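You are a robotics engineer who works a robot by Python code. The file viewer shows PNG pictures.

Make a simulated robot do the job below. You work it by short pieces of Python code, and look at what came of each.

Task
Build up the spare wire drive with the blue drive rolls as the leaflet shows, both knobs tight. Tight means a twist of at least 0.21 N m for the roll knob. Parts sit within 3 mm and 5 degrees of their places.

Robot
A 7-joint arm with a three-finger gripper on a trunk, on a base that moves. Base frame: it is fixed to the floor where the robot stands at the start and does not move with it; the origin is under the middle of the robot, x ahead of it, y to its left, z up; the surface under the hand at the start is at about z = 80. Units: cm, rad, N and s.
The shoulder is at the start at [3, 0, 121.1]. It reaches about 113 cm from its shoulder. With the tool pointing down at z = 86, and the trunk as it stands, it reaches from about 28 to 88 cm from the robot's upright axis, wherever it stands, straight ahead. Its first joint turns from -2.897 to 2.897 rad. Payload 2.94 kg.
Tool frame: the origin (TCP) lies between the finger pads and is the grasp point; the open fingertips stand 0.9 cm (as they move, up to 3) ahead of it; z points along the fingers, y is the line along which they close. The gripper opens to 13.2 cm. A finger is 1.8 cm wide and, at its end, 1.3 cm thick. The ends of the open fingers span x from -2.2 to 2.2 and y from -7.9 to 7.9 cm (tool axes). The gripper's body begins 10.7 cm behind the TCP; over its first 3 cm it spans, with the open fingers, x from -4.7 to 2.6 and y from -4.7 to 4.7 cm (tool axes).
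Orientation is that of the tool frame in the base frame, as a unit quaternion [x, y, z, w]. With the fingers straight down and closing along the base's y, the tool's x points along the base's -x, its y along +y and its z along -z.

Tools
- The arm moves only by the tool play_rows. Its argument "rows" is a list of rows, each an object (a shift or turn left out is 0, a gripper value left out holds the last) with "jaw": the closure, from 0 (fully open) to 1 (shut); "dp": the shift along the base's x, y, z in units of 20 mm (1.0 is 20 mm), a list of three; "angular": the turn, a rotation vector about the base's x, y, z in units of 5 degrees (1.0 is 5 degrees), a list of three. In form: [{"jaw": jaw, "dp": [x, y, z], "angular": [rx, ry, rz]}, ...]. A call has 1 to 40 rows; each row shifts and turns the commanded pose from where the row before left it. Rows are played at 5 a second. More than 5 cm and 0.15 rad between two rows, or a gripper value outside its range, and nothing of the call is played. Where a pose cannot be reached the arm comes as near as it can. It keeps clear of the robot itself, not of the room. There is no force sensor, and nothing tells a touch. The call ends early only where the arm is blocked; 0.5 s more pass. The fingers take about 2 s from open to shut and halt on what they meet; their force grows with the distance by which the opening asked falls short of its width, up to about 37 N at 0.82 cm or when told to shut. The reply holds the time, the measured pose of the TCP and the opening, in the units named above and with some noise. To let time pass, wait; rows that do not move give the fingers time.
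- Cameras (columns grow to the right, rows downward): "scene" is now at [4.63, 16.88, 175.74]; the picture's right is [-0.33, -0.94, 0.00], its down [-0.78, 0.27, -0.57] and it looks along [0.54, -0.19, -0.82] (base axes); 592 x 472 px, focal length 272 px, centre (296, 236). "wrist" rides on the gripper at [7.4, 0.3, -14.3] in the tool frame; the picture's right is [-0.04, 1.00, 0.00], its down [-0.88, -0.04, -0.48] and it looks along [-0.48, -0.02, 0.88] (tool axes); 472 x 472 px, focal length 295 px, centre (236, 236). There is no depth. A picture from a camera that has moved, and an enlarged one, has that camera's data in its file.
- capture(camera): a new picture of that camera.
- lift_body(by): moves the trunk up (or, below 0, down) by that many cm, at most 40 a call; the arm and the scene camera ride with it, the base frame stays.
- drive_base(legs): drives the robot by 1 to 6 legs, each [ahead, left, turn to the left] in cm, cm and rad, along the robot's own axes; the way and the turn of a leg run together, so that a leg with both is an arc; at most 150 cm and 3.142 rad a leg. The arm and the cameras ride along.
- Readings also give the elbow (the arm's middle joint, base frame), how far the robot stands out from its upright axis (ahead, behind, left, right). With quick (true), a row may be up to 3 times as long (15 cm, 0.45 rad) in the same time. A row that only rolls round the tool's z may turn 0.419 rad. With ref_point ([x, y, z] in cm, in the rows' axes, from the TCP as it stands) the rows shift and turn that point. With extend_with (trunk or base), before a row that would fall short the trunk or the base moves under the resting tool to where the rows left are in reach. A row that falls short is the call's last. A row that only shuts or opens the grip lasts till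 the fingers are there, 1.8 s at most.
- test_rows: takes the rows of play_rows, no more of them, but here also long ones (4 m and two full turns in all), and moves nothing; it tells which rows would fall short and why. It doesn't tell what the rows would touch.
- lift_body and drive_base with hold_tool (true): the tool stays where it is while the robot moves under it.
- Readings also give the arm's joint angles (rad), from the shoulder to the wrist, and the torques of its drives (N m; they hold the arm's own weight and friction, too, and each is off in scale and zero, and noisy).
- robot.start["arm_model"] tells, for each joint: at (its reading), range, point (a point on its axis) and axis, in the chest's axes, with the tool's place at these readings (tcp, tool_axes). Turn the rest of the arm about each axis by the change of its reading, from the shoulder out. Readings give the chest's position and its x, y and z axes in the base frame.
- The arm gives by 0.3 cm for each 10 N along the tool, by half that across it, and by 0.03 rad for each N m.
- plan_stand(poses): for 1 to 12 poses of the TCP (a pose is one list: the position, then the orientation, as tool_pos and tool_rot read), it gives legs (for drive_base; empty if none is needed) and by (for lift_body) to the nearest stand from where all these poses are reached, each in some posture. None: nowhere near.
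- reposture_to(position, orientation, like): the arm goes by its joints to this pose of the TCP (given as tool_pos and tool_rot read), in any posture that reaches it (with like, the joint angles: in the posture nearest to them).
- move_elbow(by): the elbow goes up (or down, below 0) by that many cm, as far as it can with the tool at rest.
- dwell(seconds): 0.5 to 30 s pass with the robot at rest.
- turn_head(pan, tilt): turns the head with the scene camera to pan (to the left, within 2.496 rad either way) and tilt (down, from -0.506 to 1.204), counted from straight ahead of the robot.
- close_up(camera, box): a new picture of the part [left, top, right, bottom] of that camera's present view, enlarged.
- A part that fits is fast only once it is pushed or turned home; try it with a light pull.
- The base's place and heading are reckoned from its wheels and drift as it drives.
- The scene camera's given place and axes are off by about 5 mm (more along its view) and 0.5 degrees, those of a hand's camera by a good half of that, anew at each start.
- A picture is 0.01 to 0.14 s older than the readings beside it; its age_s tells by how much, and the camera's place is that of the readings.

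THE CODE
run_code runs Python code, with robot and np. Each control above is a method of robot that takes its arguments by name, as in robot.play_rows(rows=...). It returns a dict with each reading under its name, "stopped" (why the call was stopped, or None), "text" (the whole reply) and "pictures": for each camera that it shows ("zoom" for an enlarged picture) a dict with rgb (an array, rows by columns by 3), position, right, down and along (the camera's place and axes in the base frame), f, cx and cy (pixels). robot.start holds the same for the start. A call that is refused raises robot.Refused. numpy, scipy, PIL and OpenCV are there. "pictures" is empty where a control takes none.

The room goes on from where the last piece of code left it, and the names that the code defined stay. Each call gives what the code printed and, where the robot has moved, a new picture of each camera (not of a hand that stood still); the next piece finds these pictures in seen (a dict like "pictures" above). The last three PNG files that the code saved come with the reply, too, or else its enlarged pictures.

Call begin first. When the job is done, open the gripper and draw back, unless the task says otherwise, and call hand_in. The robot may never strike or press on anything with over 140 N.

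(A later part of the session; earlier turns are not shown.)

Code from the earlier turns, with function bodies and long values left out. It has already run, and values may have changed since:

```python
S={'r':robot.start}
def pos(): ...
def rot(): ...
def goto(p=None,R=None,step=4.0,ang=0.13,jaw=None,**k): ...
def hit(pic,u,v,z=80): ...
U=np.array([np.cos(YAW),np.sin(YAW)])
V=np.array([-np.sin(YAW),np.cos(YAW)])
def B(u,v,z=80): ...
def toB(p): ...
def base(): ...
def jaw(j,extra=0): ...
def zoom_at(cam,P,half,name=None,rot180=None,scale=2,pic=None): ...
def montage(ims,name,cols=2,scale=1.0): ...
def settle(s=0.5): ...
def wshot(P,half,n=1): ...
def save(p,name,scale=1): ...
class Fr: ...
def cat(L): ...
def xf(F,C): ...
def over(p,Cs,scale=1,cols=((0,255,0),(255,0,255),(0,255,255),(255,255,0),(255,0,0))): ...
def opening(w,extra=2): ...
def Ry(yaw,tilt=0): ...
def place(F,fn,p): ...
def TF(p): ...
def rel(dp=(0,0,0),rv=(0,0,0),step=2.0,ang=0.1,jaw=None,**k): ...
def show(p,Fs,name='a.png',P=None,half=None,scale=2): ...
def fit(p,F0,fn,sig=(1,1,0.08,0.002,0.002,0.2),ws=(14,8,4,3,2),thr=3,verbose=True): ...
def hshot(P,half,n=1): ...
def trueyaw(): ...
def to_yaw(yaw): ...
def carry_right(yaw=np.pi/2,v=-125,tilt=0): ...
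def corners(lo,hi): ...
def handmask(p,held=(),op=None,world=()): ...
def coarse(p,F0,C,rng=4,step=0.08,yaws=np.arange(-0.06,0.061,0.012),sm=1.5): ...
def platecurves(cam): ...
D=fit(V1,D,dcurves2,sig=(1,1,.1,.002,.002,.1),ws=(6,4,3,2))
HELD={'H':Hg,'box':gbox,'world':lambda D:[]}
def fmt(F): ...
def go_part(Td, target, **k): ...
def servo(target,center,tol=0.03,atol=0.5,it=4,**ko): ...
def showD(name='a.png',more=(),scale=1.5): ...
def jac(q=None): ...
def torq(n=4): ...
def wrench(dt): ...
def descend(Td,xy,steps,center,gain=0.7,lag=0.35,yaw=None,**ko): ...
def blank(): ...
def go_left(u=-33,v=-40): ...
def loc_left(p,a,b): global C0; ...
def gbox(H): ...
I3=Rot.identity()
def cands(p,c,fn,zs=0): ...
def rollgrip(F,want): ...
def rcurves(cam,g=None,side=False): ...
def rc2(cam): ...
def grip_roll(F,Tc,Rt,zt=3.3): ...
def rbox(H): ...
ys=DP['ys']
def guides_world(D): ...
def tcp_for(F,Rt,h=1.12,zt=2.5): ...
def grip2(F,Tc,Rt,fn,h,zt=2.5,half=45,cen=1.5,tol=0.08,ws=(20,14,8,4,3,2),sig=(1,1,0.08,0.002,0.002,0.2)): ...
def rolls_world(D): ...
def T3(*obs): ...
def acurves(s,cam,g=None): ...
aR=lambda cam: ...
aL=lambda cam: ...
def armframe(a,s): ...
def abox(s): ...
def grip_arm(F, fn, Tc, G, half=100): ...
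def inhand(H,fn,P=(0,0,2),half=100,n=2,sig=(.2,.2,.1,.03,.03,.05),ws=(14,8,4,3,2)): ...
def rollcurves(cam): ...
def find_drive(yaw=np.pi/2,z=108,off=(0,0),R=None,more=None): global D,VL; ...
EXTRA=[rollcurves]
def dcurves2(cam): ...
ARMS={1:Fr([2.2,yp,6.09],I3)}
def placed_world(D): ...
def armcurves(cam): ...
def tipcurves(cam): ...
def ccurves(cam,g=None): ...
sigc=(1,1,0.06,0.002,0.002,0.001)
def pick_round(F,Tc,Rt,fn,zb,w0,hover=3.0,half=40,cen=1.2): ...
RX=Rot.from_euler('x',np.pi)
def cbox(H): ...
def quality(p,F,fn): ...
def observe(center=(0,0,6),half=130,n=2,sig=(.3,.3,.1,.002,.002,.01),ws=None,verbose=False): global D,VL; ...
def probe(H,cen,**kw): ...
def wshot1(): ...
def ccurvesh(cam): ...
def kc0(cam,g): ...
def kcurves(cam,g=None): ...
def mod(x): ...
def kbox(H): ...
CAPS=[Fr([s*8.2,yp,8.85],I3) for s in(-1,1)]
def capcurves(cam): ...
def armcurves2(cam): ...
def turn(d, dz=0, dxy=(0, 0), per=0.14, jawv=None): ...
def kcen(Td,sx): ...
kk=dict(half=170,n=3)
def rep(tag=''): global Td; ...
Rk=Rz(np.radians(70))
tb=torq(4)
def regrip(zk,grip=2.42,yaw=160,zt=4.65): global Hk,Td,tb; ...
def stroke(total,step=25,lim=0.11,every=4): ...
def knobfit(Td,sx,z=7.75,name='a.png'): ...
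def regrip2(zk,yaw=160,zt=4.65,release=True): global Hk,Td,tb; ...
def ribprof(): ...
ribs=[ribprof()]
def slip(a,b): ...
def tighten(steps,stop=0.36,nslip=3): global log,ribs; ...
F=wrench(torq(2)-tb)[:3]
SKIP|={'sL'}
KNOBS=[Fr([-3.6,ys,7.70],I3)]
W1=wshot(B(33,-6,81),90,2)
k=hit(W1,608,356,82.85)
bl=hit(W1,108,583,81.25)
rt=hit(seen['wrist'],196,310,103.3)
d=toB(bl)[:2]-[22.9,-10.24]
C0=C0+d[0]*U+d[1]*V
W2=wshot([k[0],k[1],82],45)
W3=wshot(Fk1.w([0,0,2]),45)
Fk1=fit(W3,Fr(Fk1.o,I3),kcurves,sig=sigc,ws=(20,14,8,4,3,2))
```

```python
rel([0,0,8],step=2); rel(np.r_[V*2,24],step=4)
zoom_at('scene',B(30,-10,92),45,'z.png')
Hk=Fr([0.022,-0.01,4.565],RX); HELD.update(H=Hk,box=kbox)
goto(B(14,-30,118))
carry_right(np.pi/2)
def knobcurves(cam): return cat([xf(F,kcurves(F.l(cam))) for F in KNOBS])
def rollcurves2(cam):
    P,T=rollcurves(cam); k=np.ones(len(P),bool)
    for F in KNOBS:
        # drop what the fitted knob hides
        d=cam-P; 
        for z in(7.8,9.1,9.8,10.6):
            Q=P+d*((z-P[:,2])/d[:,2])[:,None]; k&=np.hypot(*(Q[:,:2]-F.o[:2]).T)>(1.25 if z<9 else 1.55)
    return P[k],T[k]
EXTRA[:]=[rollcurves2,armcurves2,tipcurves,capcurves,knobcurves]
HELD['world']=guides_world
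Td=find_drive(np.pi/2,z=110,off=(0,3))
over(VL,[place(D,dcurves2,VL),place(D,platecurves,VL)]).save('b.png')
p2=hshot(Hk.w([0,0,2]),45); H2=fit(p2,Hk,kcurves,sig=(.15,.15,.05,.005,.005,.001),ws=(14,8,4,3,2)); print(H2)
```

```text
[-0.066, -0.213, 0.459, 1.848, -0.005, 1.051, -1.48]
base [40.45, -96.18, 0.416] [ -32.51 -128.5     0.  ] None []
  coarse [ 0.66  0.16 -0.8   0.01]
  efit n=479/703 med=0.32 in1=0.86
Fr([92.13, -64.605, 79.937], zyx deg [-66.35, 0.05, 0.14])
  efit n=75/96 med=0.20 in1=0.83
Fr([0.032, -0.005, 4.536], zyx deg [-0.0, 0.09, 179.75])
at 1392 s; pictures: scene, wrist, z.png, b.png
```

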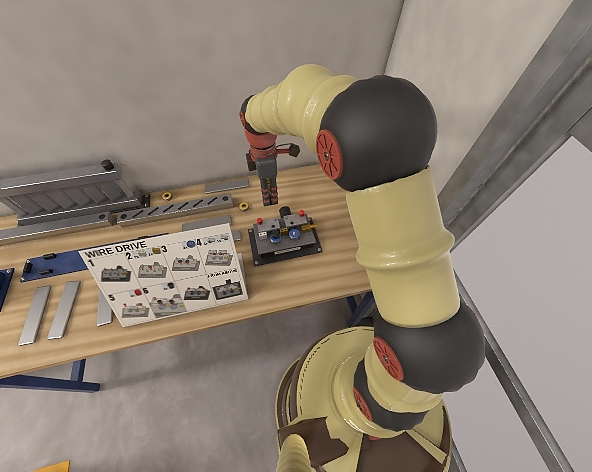

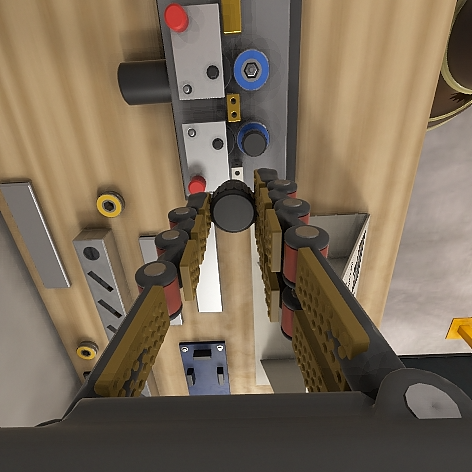

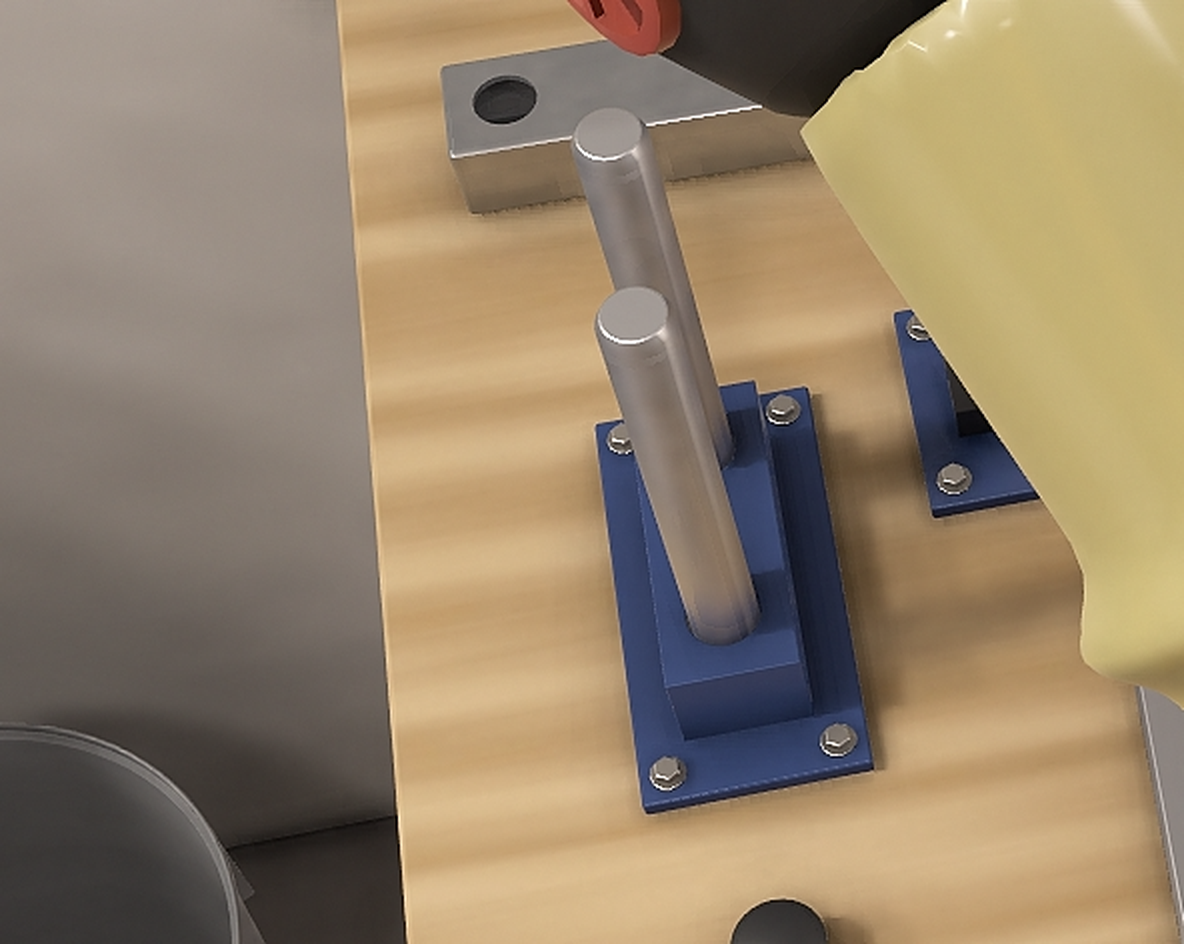

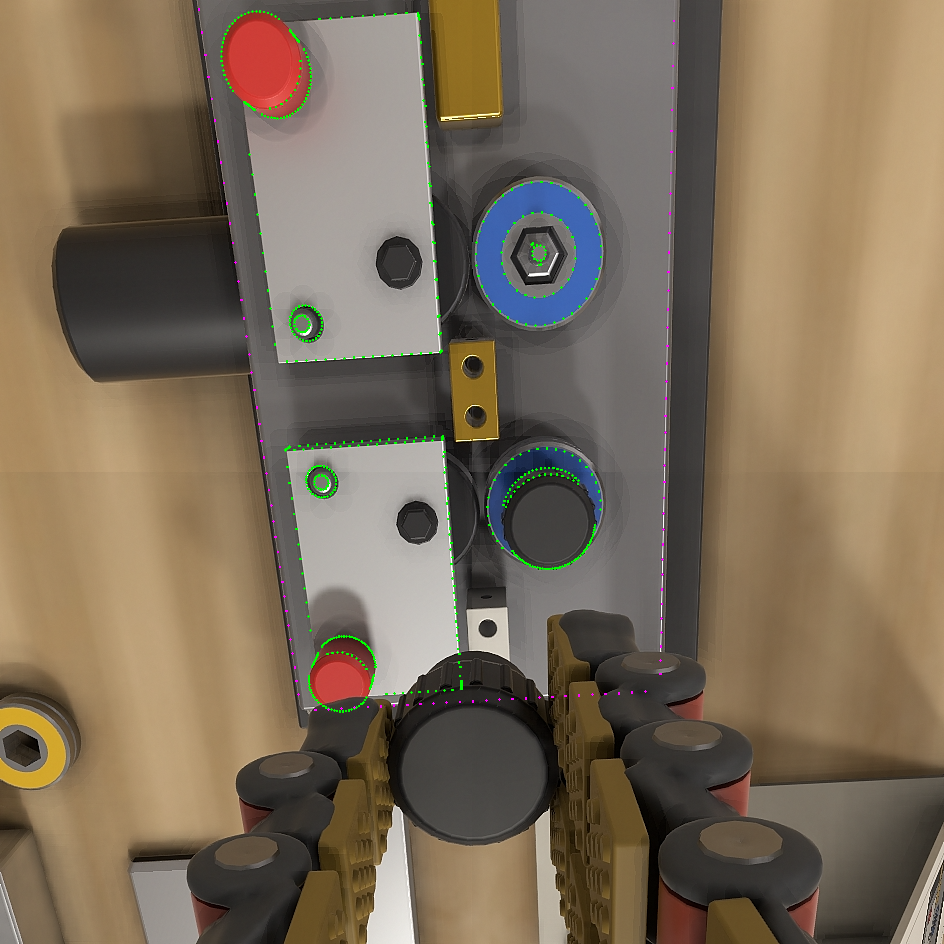

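```python
Hk=Fr([0.026,-0.007,4.55],RX); HELD['H']=Hk
sx=3.6
go_part(Td,Fr([sx,ys,14],I3),step=2.5); turn(np.radians(70)); settle()
T0=D.inv()*Fr(pos(),rot()); cen=kcen(T0,sx)
Td=observe(cen,verbose=True,**kk); print(fmt(Td*Hk))
go_part(Td,Fr([sx,ys,9.6],Rk),step=1.0)
Td=servo(Fr([sx,ys,9.3],Rk),cen,tol=0.04,atol=0.5,it=6,**kk)
showD('b.png',more=[(D*Td*Hk,kcurves)],scale=0.7)
tb=torq(6); print(tb[6],S['r']['joint angles'])
if np.hypot(*((Td*Hk).o[:2]-[sx,ys]))<0.08:
    Td=descend(Td,(sx,ys),[0.2]*8,cen,lag=0.2,**kk)
p2=hshot(Hk.w([0,0,1.5]),50); show(p2,[(Hk,kcurves)],scale=1.5)
```

```text
quality (313, 354)
xyz [3.705, -2.091, 14.216] ypr [70.0, 0.61, -0.1]
  quality (226, 283)
 part xyz [3.566, -2.131, 9.505] ypr [69.92, -0.01, 0.16]
 part xyz [3.573, -2.052, 9.33] ypr [69.92, -0.03, 0.17]
0.08166666666666668 [-0.07, 0.278, 0.635, 1.583, 0.009, 0.63, -2.723]
 cmd z 9.13 xyz [3.669, -1.996, 9.158] ypr [69.91, 0.01, 0.13] F [-0.1 -0.4  0.2]
  quality (226, 287)
 cmd z 8.93 xyz [3.619, -2.104, 8.913] ypr [69.9, -0.01, 0.14] F [-0.1 -0.6  0.2]
  quality (203, 254)
 cmd z 8.73 xyz [3.609, -2.053, 8.677] ypr [69.9, 0.02, 0.14] F [ 0.2 -0.8  0.3]
  quality (208, 266)
 cmd z 8.53 xyz [3.582, -1.981, 8.533] ypr [69.88, 0.04, 0.13] F [ 0.1 -0.4  0.3]
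  quality (208, 262)
 cmd z 8.33 xyz [3.544, -2.09, 8.36] ypr [69.88, -0.0, 0.1] F [-0.3 -0.7  0.3]
 cmd z 8.13 xyz [3.596, -2.037, 8.113] ypr [69.88, 0.11, 0.14] F [1.9 0.9 1.4]
  quality (203, 270)
 cmd z 7.93 xyz [3.593, -2.034, 8.115] ypr [69.81, 0.16, -0.04] F [ 1.   4.1 -3.6]
  quality (201, 253)
 cmd z 7.73 xyz [3.598, -2.039, 8.112] ypr [69.96, 0.28, 0.03] F [ 0.8  5.1 -8.3]
 lagging
at 1414 s; pictures: scene, wrist, b.png, a.png
```

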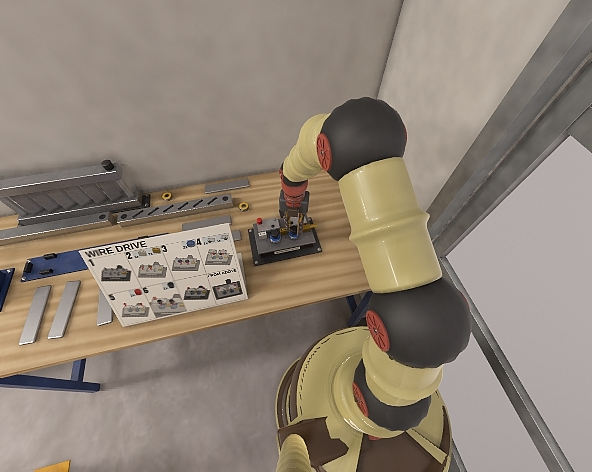

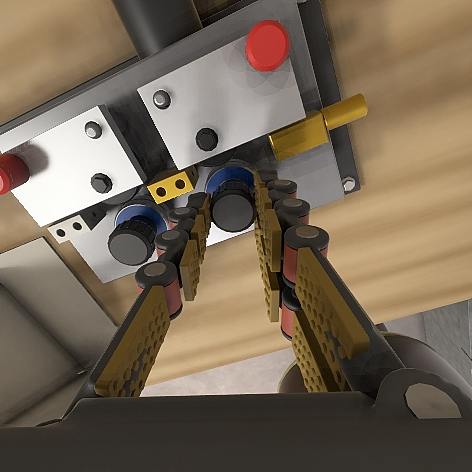

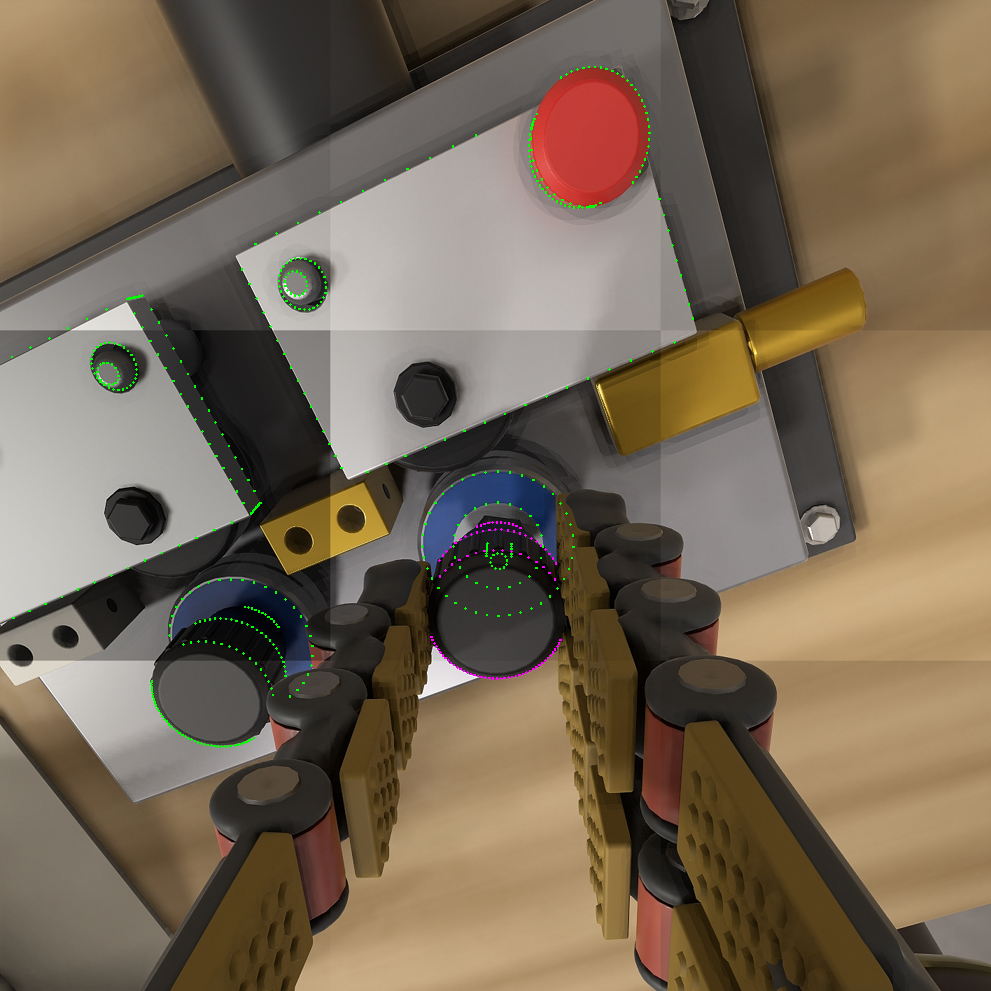

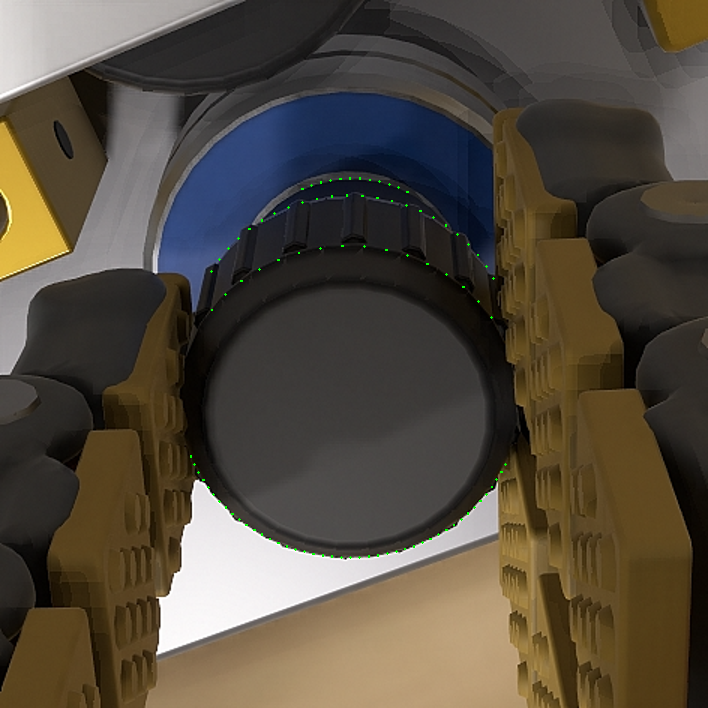

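```python
T70=0.081
rel(D.R.apply([0,-0.04,0.14])); settle(); t=rep()
for i in range(10):
    turn(-np.radians(30.5)); settle(); t=rep()
    F=wrench(t-tb)[:3]
    if abs(t[6]-T70)>0.15 or np.hypot(*F[:2])>9: break
F=wrench(torq(2)-tb)[:3]; rel([0,0,float(-F[2]/22+0.15)]); settle(); t=rep('pull')
p2=hshot(Hk.w([0,0,1.5]),50); show(p2,[(Hk,kcurves)],scale=1)
```

```text
yaw 160 xyz [3.598, -2.039, 8.115] ypr [69.93, 0.24, -0.09] t7 0.100 j7 -2.72 F [ 0.1  1.8 -5.3] 2.68
 yaw 130 xyz [3.588, -2.027, 8.071] ypr [39.62, -0.19, -0.1] t7 0.110 j7 -2.19 F [ 0.3  1.1 -2.9] 2.68
 yaw 99 xyz [3.585, -2.037, 8.087] ypr [9.19, -0.24, -0.19] t7 0.127 j7 -1.65 F [-0.1  1.8 -5.3] 2.68
 yaw 69 xyz [3.597, -2.052, 8.085] ypr [-21.19, -0.42, -0.12] t7 0.110 j7 -1.11 F [-2.3  3.9 -4.4] 2.68
 yaw 39 xyz [3.584, -2.046, 8.039] ypr [-51.58, -0.64, 0.35] t7 0.123 j7 -0.58 F [-0.6  0.  -3. ] 2.68
 yaw 8 xyz [3.586, -2.062, 8.083] ypr [-82.37, -0.46, 0.33] t7 0.060 j7 -0.05 F [-0.2 -0.2 -3.1] 2.68
 yaw -23 xyz [3.585, -2.041, 8.045] ypr [-112.73, -0.63, 0.28] t7 0.057 j7 0.47 F [ 1.   2.7 -3.6] 2.68
 yaw -53 xyz [3.585, -2.053, 8.071] ypr [-143.07, -0.67, 0.27] t7 0.090 j7 0.99 F [ 0.7  3.3 -4. ] 2.68
 yaw -84 xyz [3.593, -2.04, 8.053] ypr [-173.59, -0.39, 0.37] t7 0.153 j7 1.52 F [ 1.1  3.3 -4.1] 2.68
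 yaw -114 xyz [3.593, -2.033, 8.034] ypr [156.1, -0.67, 0.53] t7 0.090 j7 2.04 F [ 4.8  2.9 -3.8] 2.68
 yaw -145 xyz [3.599, -2.042, 8.032] ypr [125.53, -0.19, 0.71] t7 0.110 j7 2.58 F [ 5.2  3.6 -4.1] 2.68
pull yaw -145 xyz [3.598, -2.044, 8.034] ypr [125.47, -0.13, 0.5] t7 0.090 j7 2.59 F [1.1 2.4 3. ] 2.68
at 1444 s; pictures: scene, wrist, a.png
```

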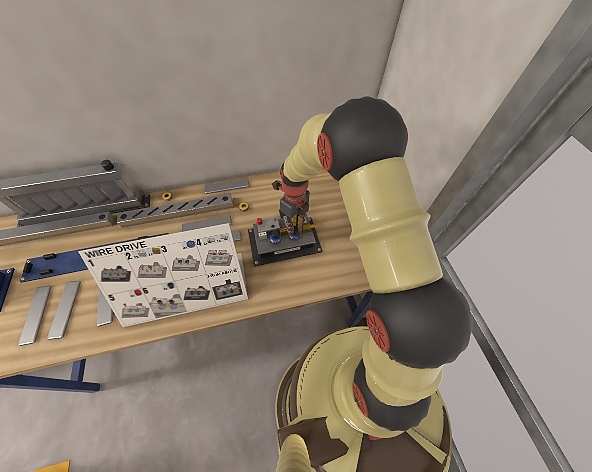

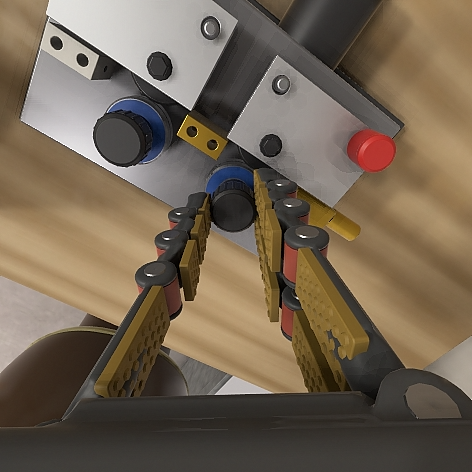

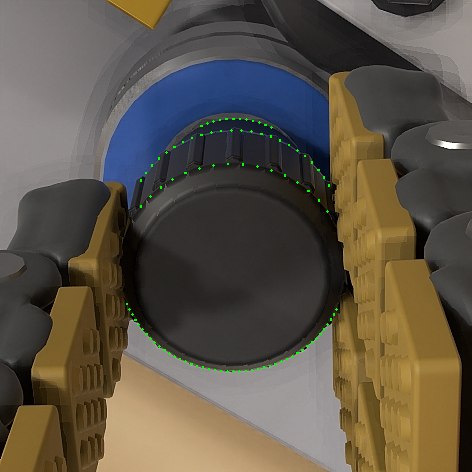

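```python
SKIP|={'sR'}
for zk,zt in((8.03,4.65),(7.945,4.65),(7.86,4.72)):
    regrip(zk,grip=2.25,zt=zt)
    d,hitq=stroke(305,step=30.5); print(d,hitq)
    if hitq: break
p2=hshot(Hk.w([0,0,1.5]),50); show(p2,[(Hk,kcurves)],scale=1.5)
```

```text
Traceback (most recent call last):
  File "code81", line 6, in dcurves2
    def dcurves2(cam): return cat([_dc2(cam)]+[e(cam) for e in EXTRA])
                                   ~~~~^^^^^
  File "code45", line 33, in dcurves2
    L=[dcurves(cam,DP,SKIP)]
       ~~~~~~~^^^^^^^^^^^^^
  File "code31", line 66, in dcurves
    return cat(L)
  File "code31", line 11, in cat
    def cat(L): return np.vstack([l[0] for l in L]),np.vstack([l[1] for l in L])
                       ~~~~~~~~~^^^^^^^^^^^^^^^^^^^
ValueError: need at least one array to concatenate
at 1456 s; pictures: scene, wrist, 5317_zoom.png, 5318_zoom.png, 5319_zoom.png
```

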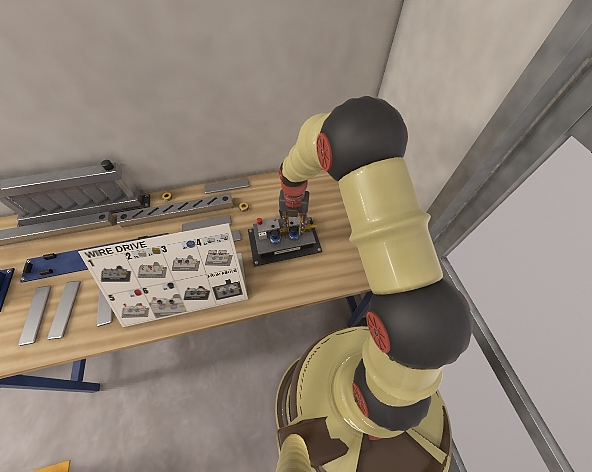

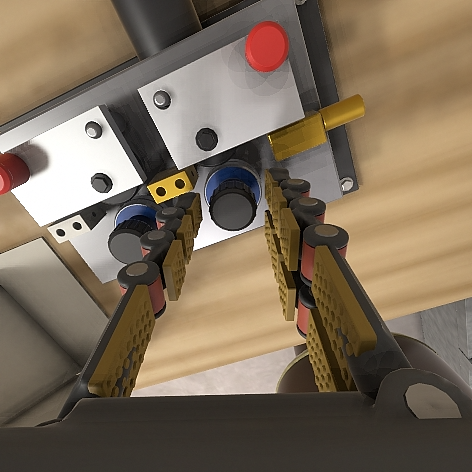

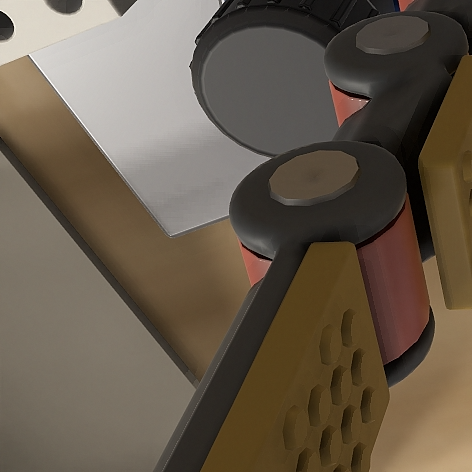

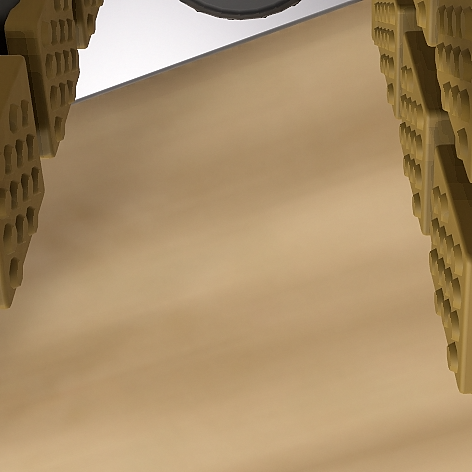

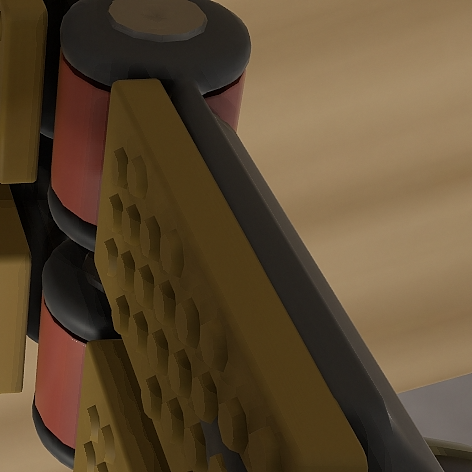

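```python
def dcurves2(cam): return cat([e(cam) for e in EXTRA])
first=True
for zk,zt in((8.03,4.65),(7.945,4.65),(7.86,4.72)):
    regrip2(zk,yaw=160,zt=zt,release=not first); first=False
    opening(3.2,1); opening(2.25,3); rep('gripped')
    d,hitq=stroke(305,step=30.5); print(d,hitq)
    if hitq: break
p2=hshot(Hk.w([0,0,1.5]),50); show(p2,[(Hk,kcurves)],scale=1.5)
```

```text
part xyz [3.628, -2.013, 8.153] ypr [69.97, -0.06, -0.56]
 part xyz [3.588, -2.031, 8.055] ypr [69.98, 0.01, 0.08]
t7 zero 0.088
gripped yaw 160 xyz [3.553, -2.067, 8.029] ypr [70.02, 0.27, 0.61] t7 0.097 j7 -2.74 F [-0.5 -1.1 -1.7] 2.71
   30 t7 -0.001 [ 3.3 -3.   0.4]
   61 t7 0.059 [ 1.6 -5.9  1.1]
   91 t7 -0.051 [-1.7 -0.4  0.6]
  122 t7 -0.021 [-1.4 -1.   1.5]
  152 t7 0.014 [-3.7 -1.1  0.7]
  183 t7 0.029 [-4.2  1.5  0. ]
  213 t7 0.019 [-4.2  1.7 -0. ]
  244 t7 -0.016 [-3.   1.4 -0. ]
  274 t7 0.059 [1.1 3.2 2.1]
  305 t7 0.064 [0.7 3.2 0.9]
end yaw -145 xyz [3.593, -2.08, 7.942] ypr [124.92, -0.06, 1.12] t7 0.130 j7 2.58 F [0.6 3.4 0.8] 2.71
305.0 False
 part xyz [3.63, -2.004, 8.086] ypr [69.99, 0.23, 0.38]
 part xyz [3.505, -2.018, 7.947] ypr [70.01, -0.23, -0.14]
 part xyz [3.705, -1.984, 7.984] ypr [70.01, -0.26, -0.11]
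 part xyz [3.628, -2.121, 7.917] ypr [70.0, 0.34, 0.24]
 part xyz [3.59, -1.995, 7.953] ypr [70.02, -0.19, -0.3]
  quality (203, 257)
 part xyz [3.626, -2.031, 7.89] ypr [70.0, -0.15, 0.14]
t7 zero 0.07999999999999999
  quality (197, 250)
gripped yaw 160 xyz [3.603, -1.955, 7.956] ypr [70.05, 0.06, 0.13] t7 0.117 j7 -2.73 F [ 0.8 -1.3  0.6] 2.73
   30 t7 0.034 [-1.7 -3.8  1.5]
   61 t7 0.039 [-3.9 -4.2  1.3]
   91 t7 0.014 [-3.2  2.3 -0.2]
  122 t7 -0.011 [-0.8  2.   0.3]
  152 t7 -0.041 [-0.1  3.3  0.8]
  183 t7 0.074 [0.1 2.6 1.1]
  213 t7 0.024 [1.6 4.4 0.3]
  244 t7 -0.006 [5.3 3.8 0.9]
  274 t7 0.039 [0.6 3.2 1.2]
  305 t7 0.014 [ 4.4 -0.6  4.2]
end yaw -145 xyz [3.543, -2.009, 7.869] ypr [125.35, -0.1, 1.0] t7 0.103 j7 2.57 F [4.6 0.2 4.2] 2.73
305.0 False
 part xyz [3.652, -2.138, 7.78] ypr [69.79, 0.3, 0.16]
  quality (197, 255)
 part xyz [3.569, -2.001, 7.912] ypr [70.28, -0.17, 0.12]
 part xyz [3.55, -2.028, 7.851] ypr [69.77, -0.16, 0.0]
  quality (202, 257)
 part xyz [3.676, -1.982, 7.863] ypr [70.05, 0.18, -0.09]
  quality (192, 241)
 part xyz [3.627, -2.024, 7.84] ypr [70.04, 0.18, -0.1]
t7 zero 0.07799999999999999
  quality (192, 256)
gripped yaw 160 xyz [3.578, -2.085, 7.832] ypr [70.05, 0.14, -0.01] t7 0.063 j7 -2.73 F [1.  3.3 0.3] 2.73
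   30 t7 -0.001 [0.7 2.3 0.8]
   61 t7 -0.026 [ 3.3 -0.8  1.8]
   91 t7 0.024 [-1.7 -0.   0.8]
  122 t7 -0.021 [-2.7 -4.   4.2]
  152 t7 0.014 [-4.6 -3.   1.7]
  183 t7 0.014 [ 2.8 -2.3  1.6]
  213 t7 0.029 [-1.5 -2.1  6.8]
  244 t7 -0.016 [-1.3  0.5  7.6]
  274 t7 0.089 [0.1 3.8 6.3]
  305 t7 0.004 [4.4 4.6 4.4]
end yaw -145 xyz [3.622, -2.074, 7.761] ypr [125.48, 0.02, 0.61] t7 0.087 j7 2.59 F [2.3 1.1 7.3] 2.73
305.0 False
at 1567 s; pictures: scene, wrist, a.png
```

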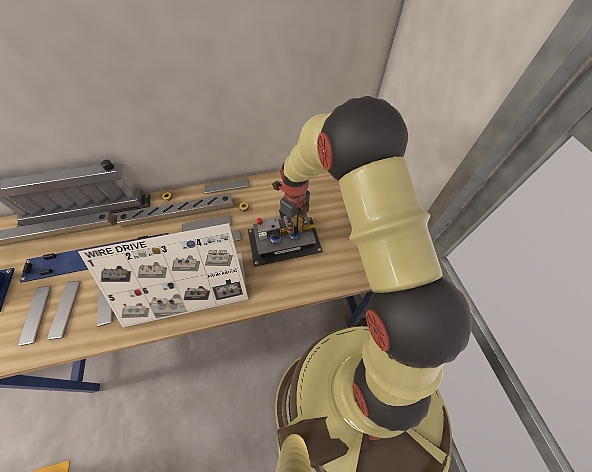

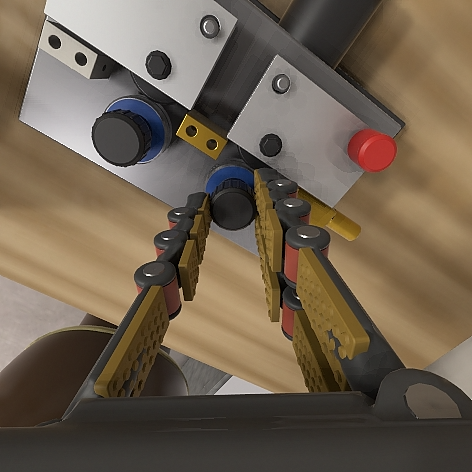

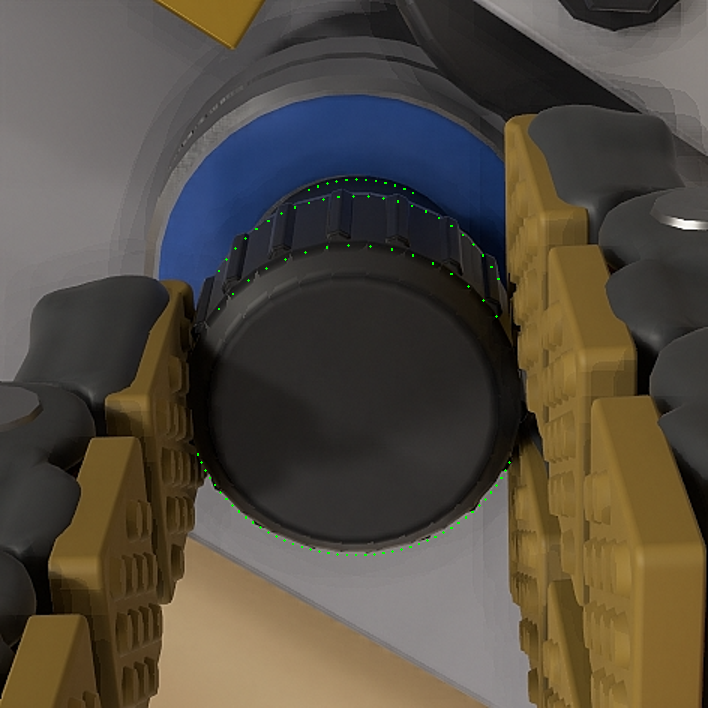

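```python
regrip2(7.775,yaw=160,zt=4.7)
opening(3.2,1); jaw(1.0,3); rep('gripped')
d,hitq=stroke(210,step=15,lim=0.13); print(d,hitq)
regrip2(7.71,yaw=160,zt=4.65)
KF=knobfit(Td,sx)
```

```text
part xyz [3.624, -2.152, 7.619] ypr [69.65, 0.03, -0.02]
 part xyz [3.632, -2.05, 7.772] ypr [70.18, 0.19, 0.06]
t7 zero 0.095
  quality (187, 244)
gripped yaw 160 xyz [3.543, -2.077, 7.74] ypr [70.09, 0.24, 0.33] t7 0.063 j7 -2.75 F [4.2 1.1 2.7] 2.73
   15 t7 -0.006 [0.7 3.7 3.3]
   30 t7 -0.021 [3.8 0.3 4.4]
   45 t7 0.049 [ 3.5 -0.5  4.4]
   60 t7 0.009 [ 3.6 -0.2  4.4]
   75 t7 0.059 [ 3.2 -1.5  6.9]
   90 t7 -0.016 [ 2.5 -3.6  7.7]
  105 t7 0.059 [-1.6 -3.6  7.4]
  120 t7 0.029 [-1.7 -3.5  7.2]
  135 t7 -0.001 [-2.  -2.6  4.9]
  150 t7 -0.026 [-2.  -1.1  4.1]
  165 t7 -0.001 [-1.9 -0.6  7. ]
  180 t7 0.029 [-4.4 -0.2  7.1]
  195 t7 0.124 [-4.5  0.3  4.8]
  210 t7 0.121 [-4.5  0.2  4.8]
end yaw -50 xyz [3.642, -2.042, 7.707] ypr [-139.87, -0.27, 0.6] t7 0.140 j7 0.96 F [-4.2  0.3  4.9] 2.73
210 False
 part xyz [3.693, -2.049, 7.864] ypr [70.0, 0.08, 0.01]
  quality (184, 231)
 part xyz [3.575, -2.041, 7.7] ypr [69.95, 0.02, -0.04]
t7 zero 0.088
  efit n=73/96 med=0.29 in1=0.90
knob xyz [3.586, -2.026, 7.711] ypr [0.0, -0.01, -0.09]
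at 1622 s; pictures: scene, wrist, a.png
```

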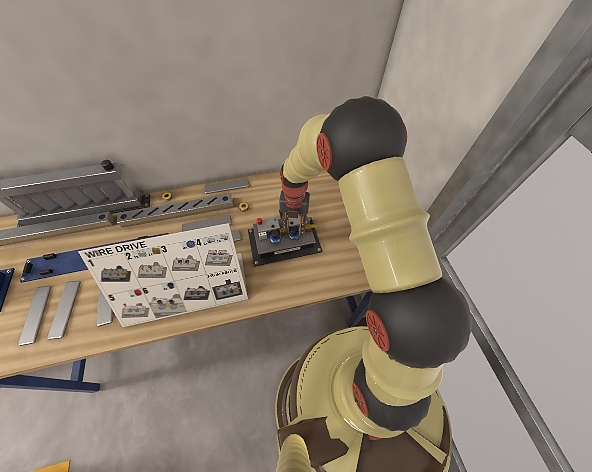

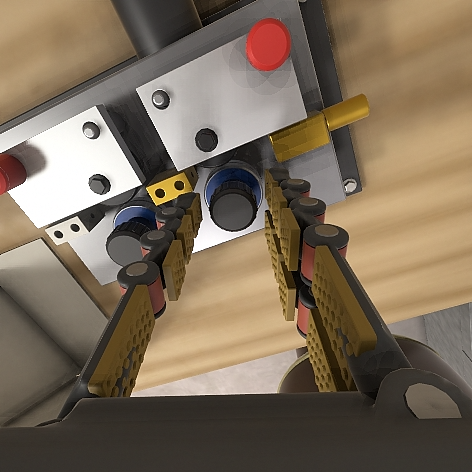

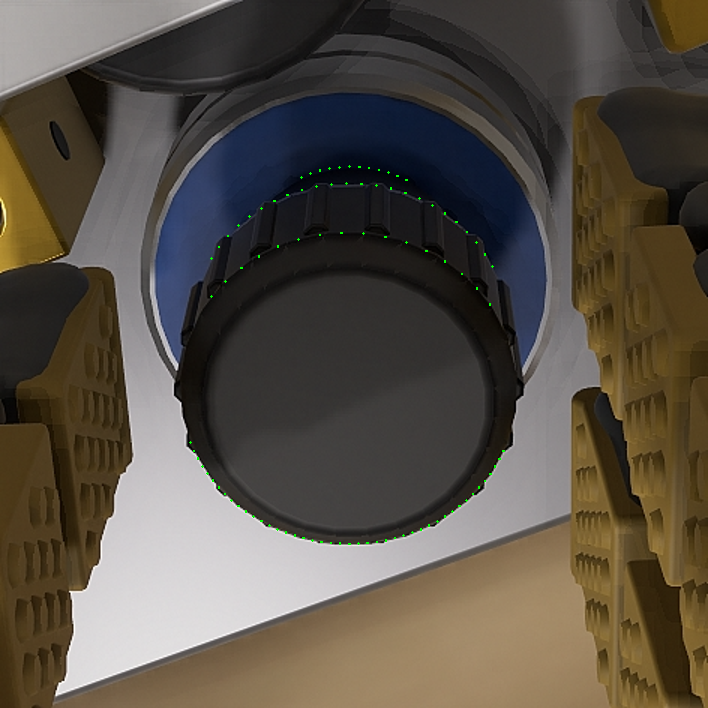

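```python
T70=0.084
opening(3.2,1); jaw(1.0,3); rep('gripped')
tighten([6]*18+[4]*16,stop=0.345,nslip=3)
montage([ribs[0][1],ribs[-1][1]],'a.png',2,1.3)
```

```text
gripped yaw 160 xyz [3.601, -2.002, 7.656] ypr [69.92, 0.17, -0.14] t7 0.093 j7 -2.72 F [-1.9 -0.2  1.2] 2.73
6 t7 0.109 slip 0.0 knob turned 6.0 [-1.2 -0.8  1.2]
12 t7 0.121 slip 0.0 knob turned 12.0 [-3.9 -0.8  0.8]
18 t7 0.094 slip 0.0 knob turned 18.0 [-1.6 -1.4  1.3]
24 t7 0.136 slip 0.0 knob turned 24.0 [-1.6 -0.4  1. ]
30 t7 0.166 slip 0.0 knob turned 30.0 [-4.1 -1.3  3.2]
36 t7 0.158 slip 0.0 knob turned 36.0 [-4.1 -1.4  3.2]
42 t7 0.174 slip 0.0 knob turned 42.0 [-4.4 -0.9  3.1]
48 t7 0.163 slip 0.0 knob turned 48.0 [-4.5 -0.9  3.2]
54 t7 0.176 slip 0.0 knob turned 54.0 [-4.5 -0.9  3.3]
60 t7 0.186 slip 0.5 knob turned 59.5 [-4.1 -0.5  3.2]
66 t7 0.169 slip 0.5 knob turned 65.0 [-4.5 -0.3  3.2]
72 t7 0.218 slip 0.5 knob turned 70.5 [-5.  -3.9  4.2]
78 t7 0.168 slip 1.0 knob turned 75.5 [-5.2 -3.2  4.1]
84 t7 0.189 slip 0.0 knob turned 81.5 [-4.2  0.2  0.9]
90 t7 0.231 slip 1.0 knob turned 86.5 [-4.4 -1.   3.3]
96 t7 0.234 slip 0.5 knob turned 92.0 [-4.3 -0.5  3.2]
102 t7 0.238 slip 1.0 knob turned 97.0 [-4.   0.2  0.9]
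108 t7 0.138 slip 5.0 knob turned 98.0 [-3.9  0.3  0.9]
112 t7 0.219 slip 3.0 knob turned 99.0 [-4.8  0.6  0.8]
116 t7 0.219 slip 1.5 knob turned 101.5 [-4.8 -0.7  3.1]
120 t7 0.254 slip 0.5 knob turned 105.0 [-4.2  0.2  0.9]
124 t7 0.253 slip 1.0 knob turned 108.0 [-3.6  2.4  0.4]
128 t7 0.251 slip 0.5 knob turned 111.5 [-4.6  0.   0.7]
132 t7 0.251 slip 0.0 knob turned 115.5 [-3.8  2.3  0.4]
136 t7 0.244 slip 0.5 knob turned 119.0 [-5.7  1.9  0.6]
140 t7 0.256 slip 0.5 knob turned 122.5 [-6.1  2.4  0.3]
144 t7 0.254 slip 0.5 knob turned 126.0 [-6.3  2.4  0.3]
148 t7 0.274 slip 0.5 knob turned 129.5 [-4.   2.2  0.2]
152 t7 0.273 slip 0.5 knob turned 133.0 [-4.2  1.8  0.5]
156 t7 0.233 slip 0.5 knob turned 136.5 [-3.9  1.7  0.4]
160 t7 0.244 slip 2.0 knob turned 138.5 [-5.8  2.6  0.3]
164 t7 0.209 slip 3.0 knob turned 139.5 [-6.   1.7  0.5]
168 t7 0.219 slip 3.5 knob turned 140.0 [-4.5  1.2  2.6]
172 t7 0.228 slip 3.5 knob turned 140.5 [-4.1  0.6  1. ]
at 1706 s; pictures: scene, wrist, a.png
```

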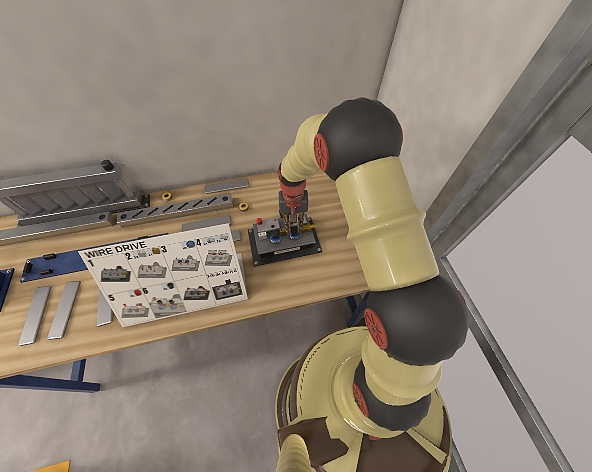

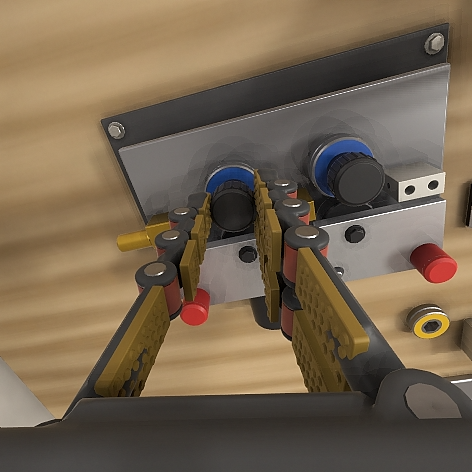

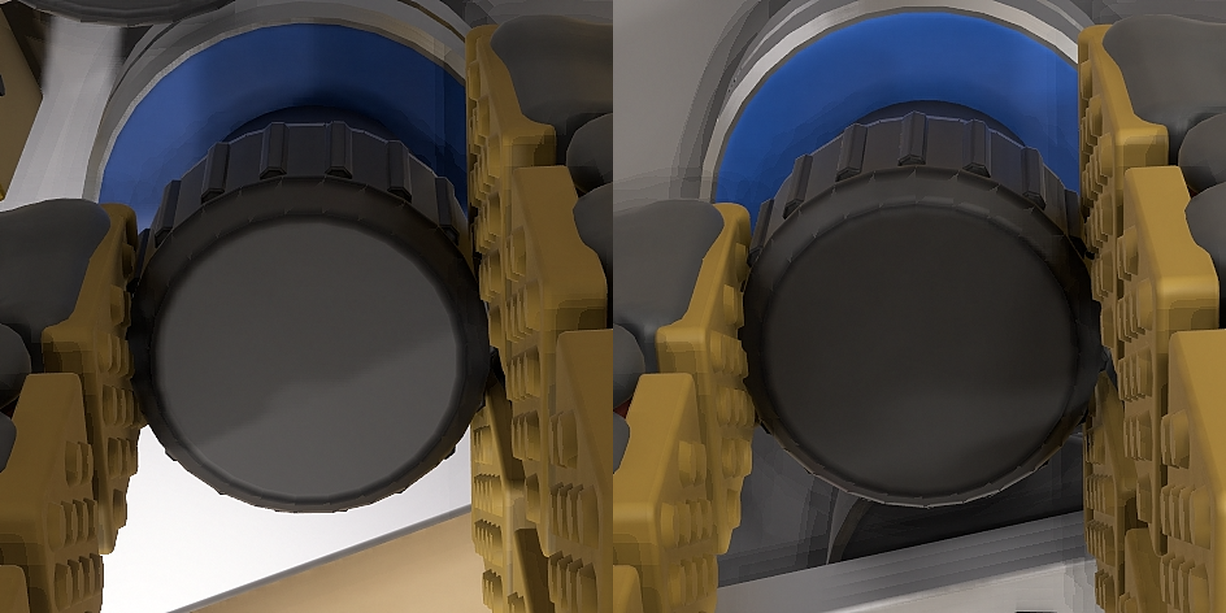

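```python
regrip2(7.68,yaw=150,zt=4.62)
KF=knobfit(Td,sx,name=None)
opening(3.2,1); jaw(1.0,3); rep('gripped')
tighten([2,2,3,3]+[4]*9,stop=0.335,nslip=5)
montage([ribs[0][1],ribs[-1][1]],'a.png',2,1.3)
```

```text
part xyz [3.586, -1.942, 7.82] ypr [59.23, -0.37, -0.17]
 part xyz [3.622, -1.999, 7.668] ypr [60.26, -0.2, 0.27]
 part xyz [3.602, -2.058, 7.708] ypr [60.24, 0.25, 0.06]
t7 zero 0.093
  efit n=76/96 med=0.26 in1=0.91
knob xyz [3.576, -2.023, 7.695] ypr [0.0, -0.02, -0.07]
gripped yaw 150 xyz [3.533, -2.098, 7.676] ypr [59.88, 0.4, -0.11] t7 0.010 j7 -2.56 F [ 1.6 -0.8  0.4] 2.75
2 t7 0.253 slip 0.5 knob turned 1.5 [4.7 1.1 0.6]
4 t7 0.249 slip 1.0 knob turned 2.5 [ 3.6 -1.6  1.4]
7 t7 0.269 slip 2.0 knob turned 3.5 [ 3.5 -1.9  1.3]
10 t7 0.253 slip 2.0 knob turned 4.5 [-1.5 -2.2  1. ]
14 t7 0.286 slip 3.5 knob turned 5.0 [ 2.5 -2.5  1.2]
18 t7 0.318 slip 2.5 knob turned 6.5 [ 1.3 -4.9  2. ]
22 t7 0.298 slip 2.5 knob turned 8.0 [-2.2 -4.4  1.7]
at 1740 s; pictures: scene, wrist, a.png
```

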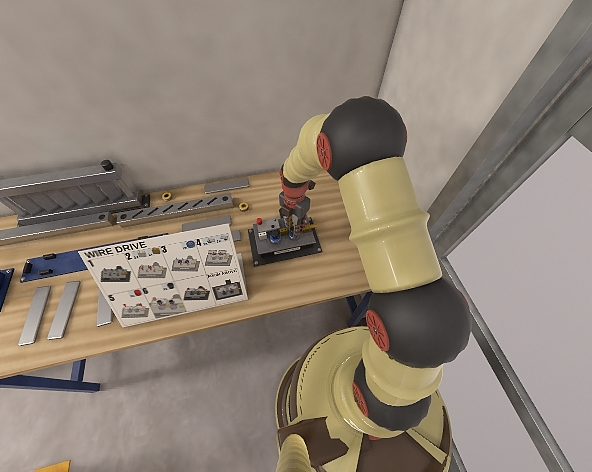

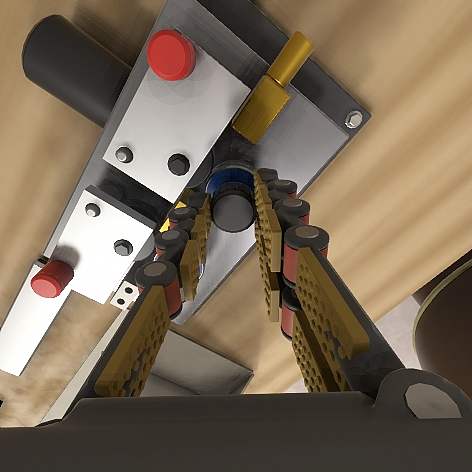

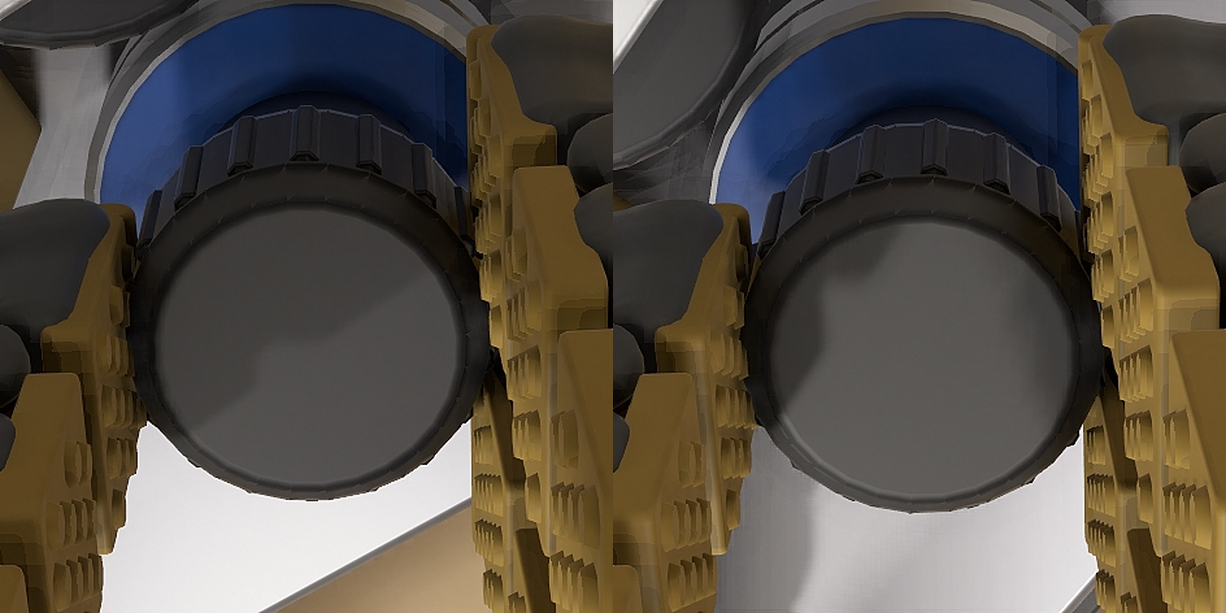

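```python
tighten([4]*6,stop=0.335,nslip=6)
F=wrench(torq(2)-tb)[:3]; rel([0,0,float(np.clip(-F[2]/22,-.4,.4))]); turn(np.radians(0.4))
opening(4.0,2); rel([0,0,3],step=1); HELD['H']=None; rel([0,0,7],step=2.5)
KNOBS=[Fr([s*3.6,ys,7.69],I3) for s in(-1,1)]
goto(D.w([0,0,23]),Ry(np.pi/2)); to_yaw(0); opening(13.2); goto(D.w([0,-2,22]),Ry(0)); settle()
Td=observe((0,1.5,7),verbose=True,half=150,n=3)
save(VL,'a.png')
for nm,F0,fn in [('knobL',KNOBS[0],kcurves),('knobR',KNOBS[1],kcurves),('capL',CAPS[0],ccurves),('capR',CAPS[1],ccurves),('armL',ARMS[-1],aL),('armR',ARMS[1],aR)]:
    F=fit(VL,D*F0,fn,sig=(.1,.1,.1,.002,.002,.02),ws=(8,4,3,2),verbose=False); print(nm,fmt(D.inv()*F))
```

```text
4 t7 0.286 slip 2.5 knob turned 1.5 [-2.2 -4.5  1.5]
8 t7 0.253 slip 3.5 knob turned 2.0 [-0.4 -3.3  1.3]
12 t7 0.243 slip 4.0 knob turned 2.0 [-0.7 -3.5  1.6]
16 t7 0.246 slip 3.0 knob turned 3.0 [-1.9 -2.1  0.9]
20 t7 0.291 slip 3.5 knob turned 3.5 [-2.5 -4.4  1.6]
24 t7 0.291 slip 3.0 knob turned 4.5 [-2.2 -4.   1.7]
  quality (499, 585)
knobL xyz [-3.595, -2.025, 7.625] ypr [0.0, 0.02, -0.01]
knobR xyz [3.593, -2.037, 7.677] ypr [-0.0, -0.04, -0.0]
capL xyz [-8.21, 4.936, 8.8] ypr [-0.01, -0.06, -0.02]
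capR xyz [8.235, 4.947, 8.773] ypr [-0.0, -0.01, -0.02]
armL xyz [-2.29, 5.001, 6.006] ypr [0.44, 0.39, 0.08]
armR xyz [2.197, 4.868, 6.07] ypr [-0.05, -0.24, 0.2]
at 1764 s; pictures: scene, wrist, a.png
```

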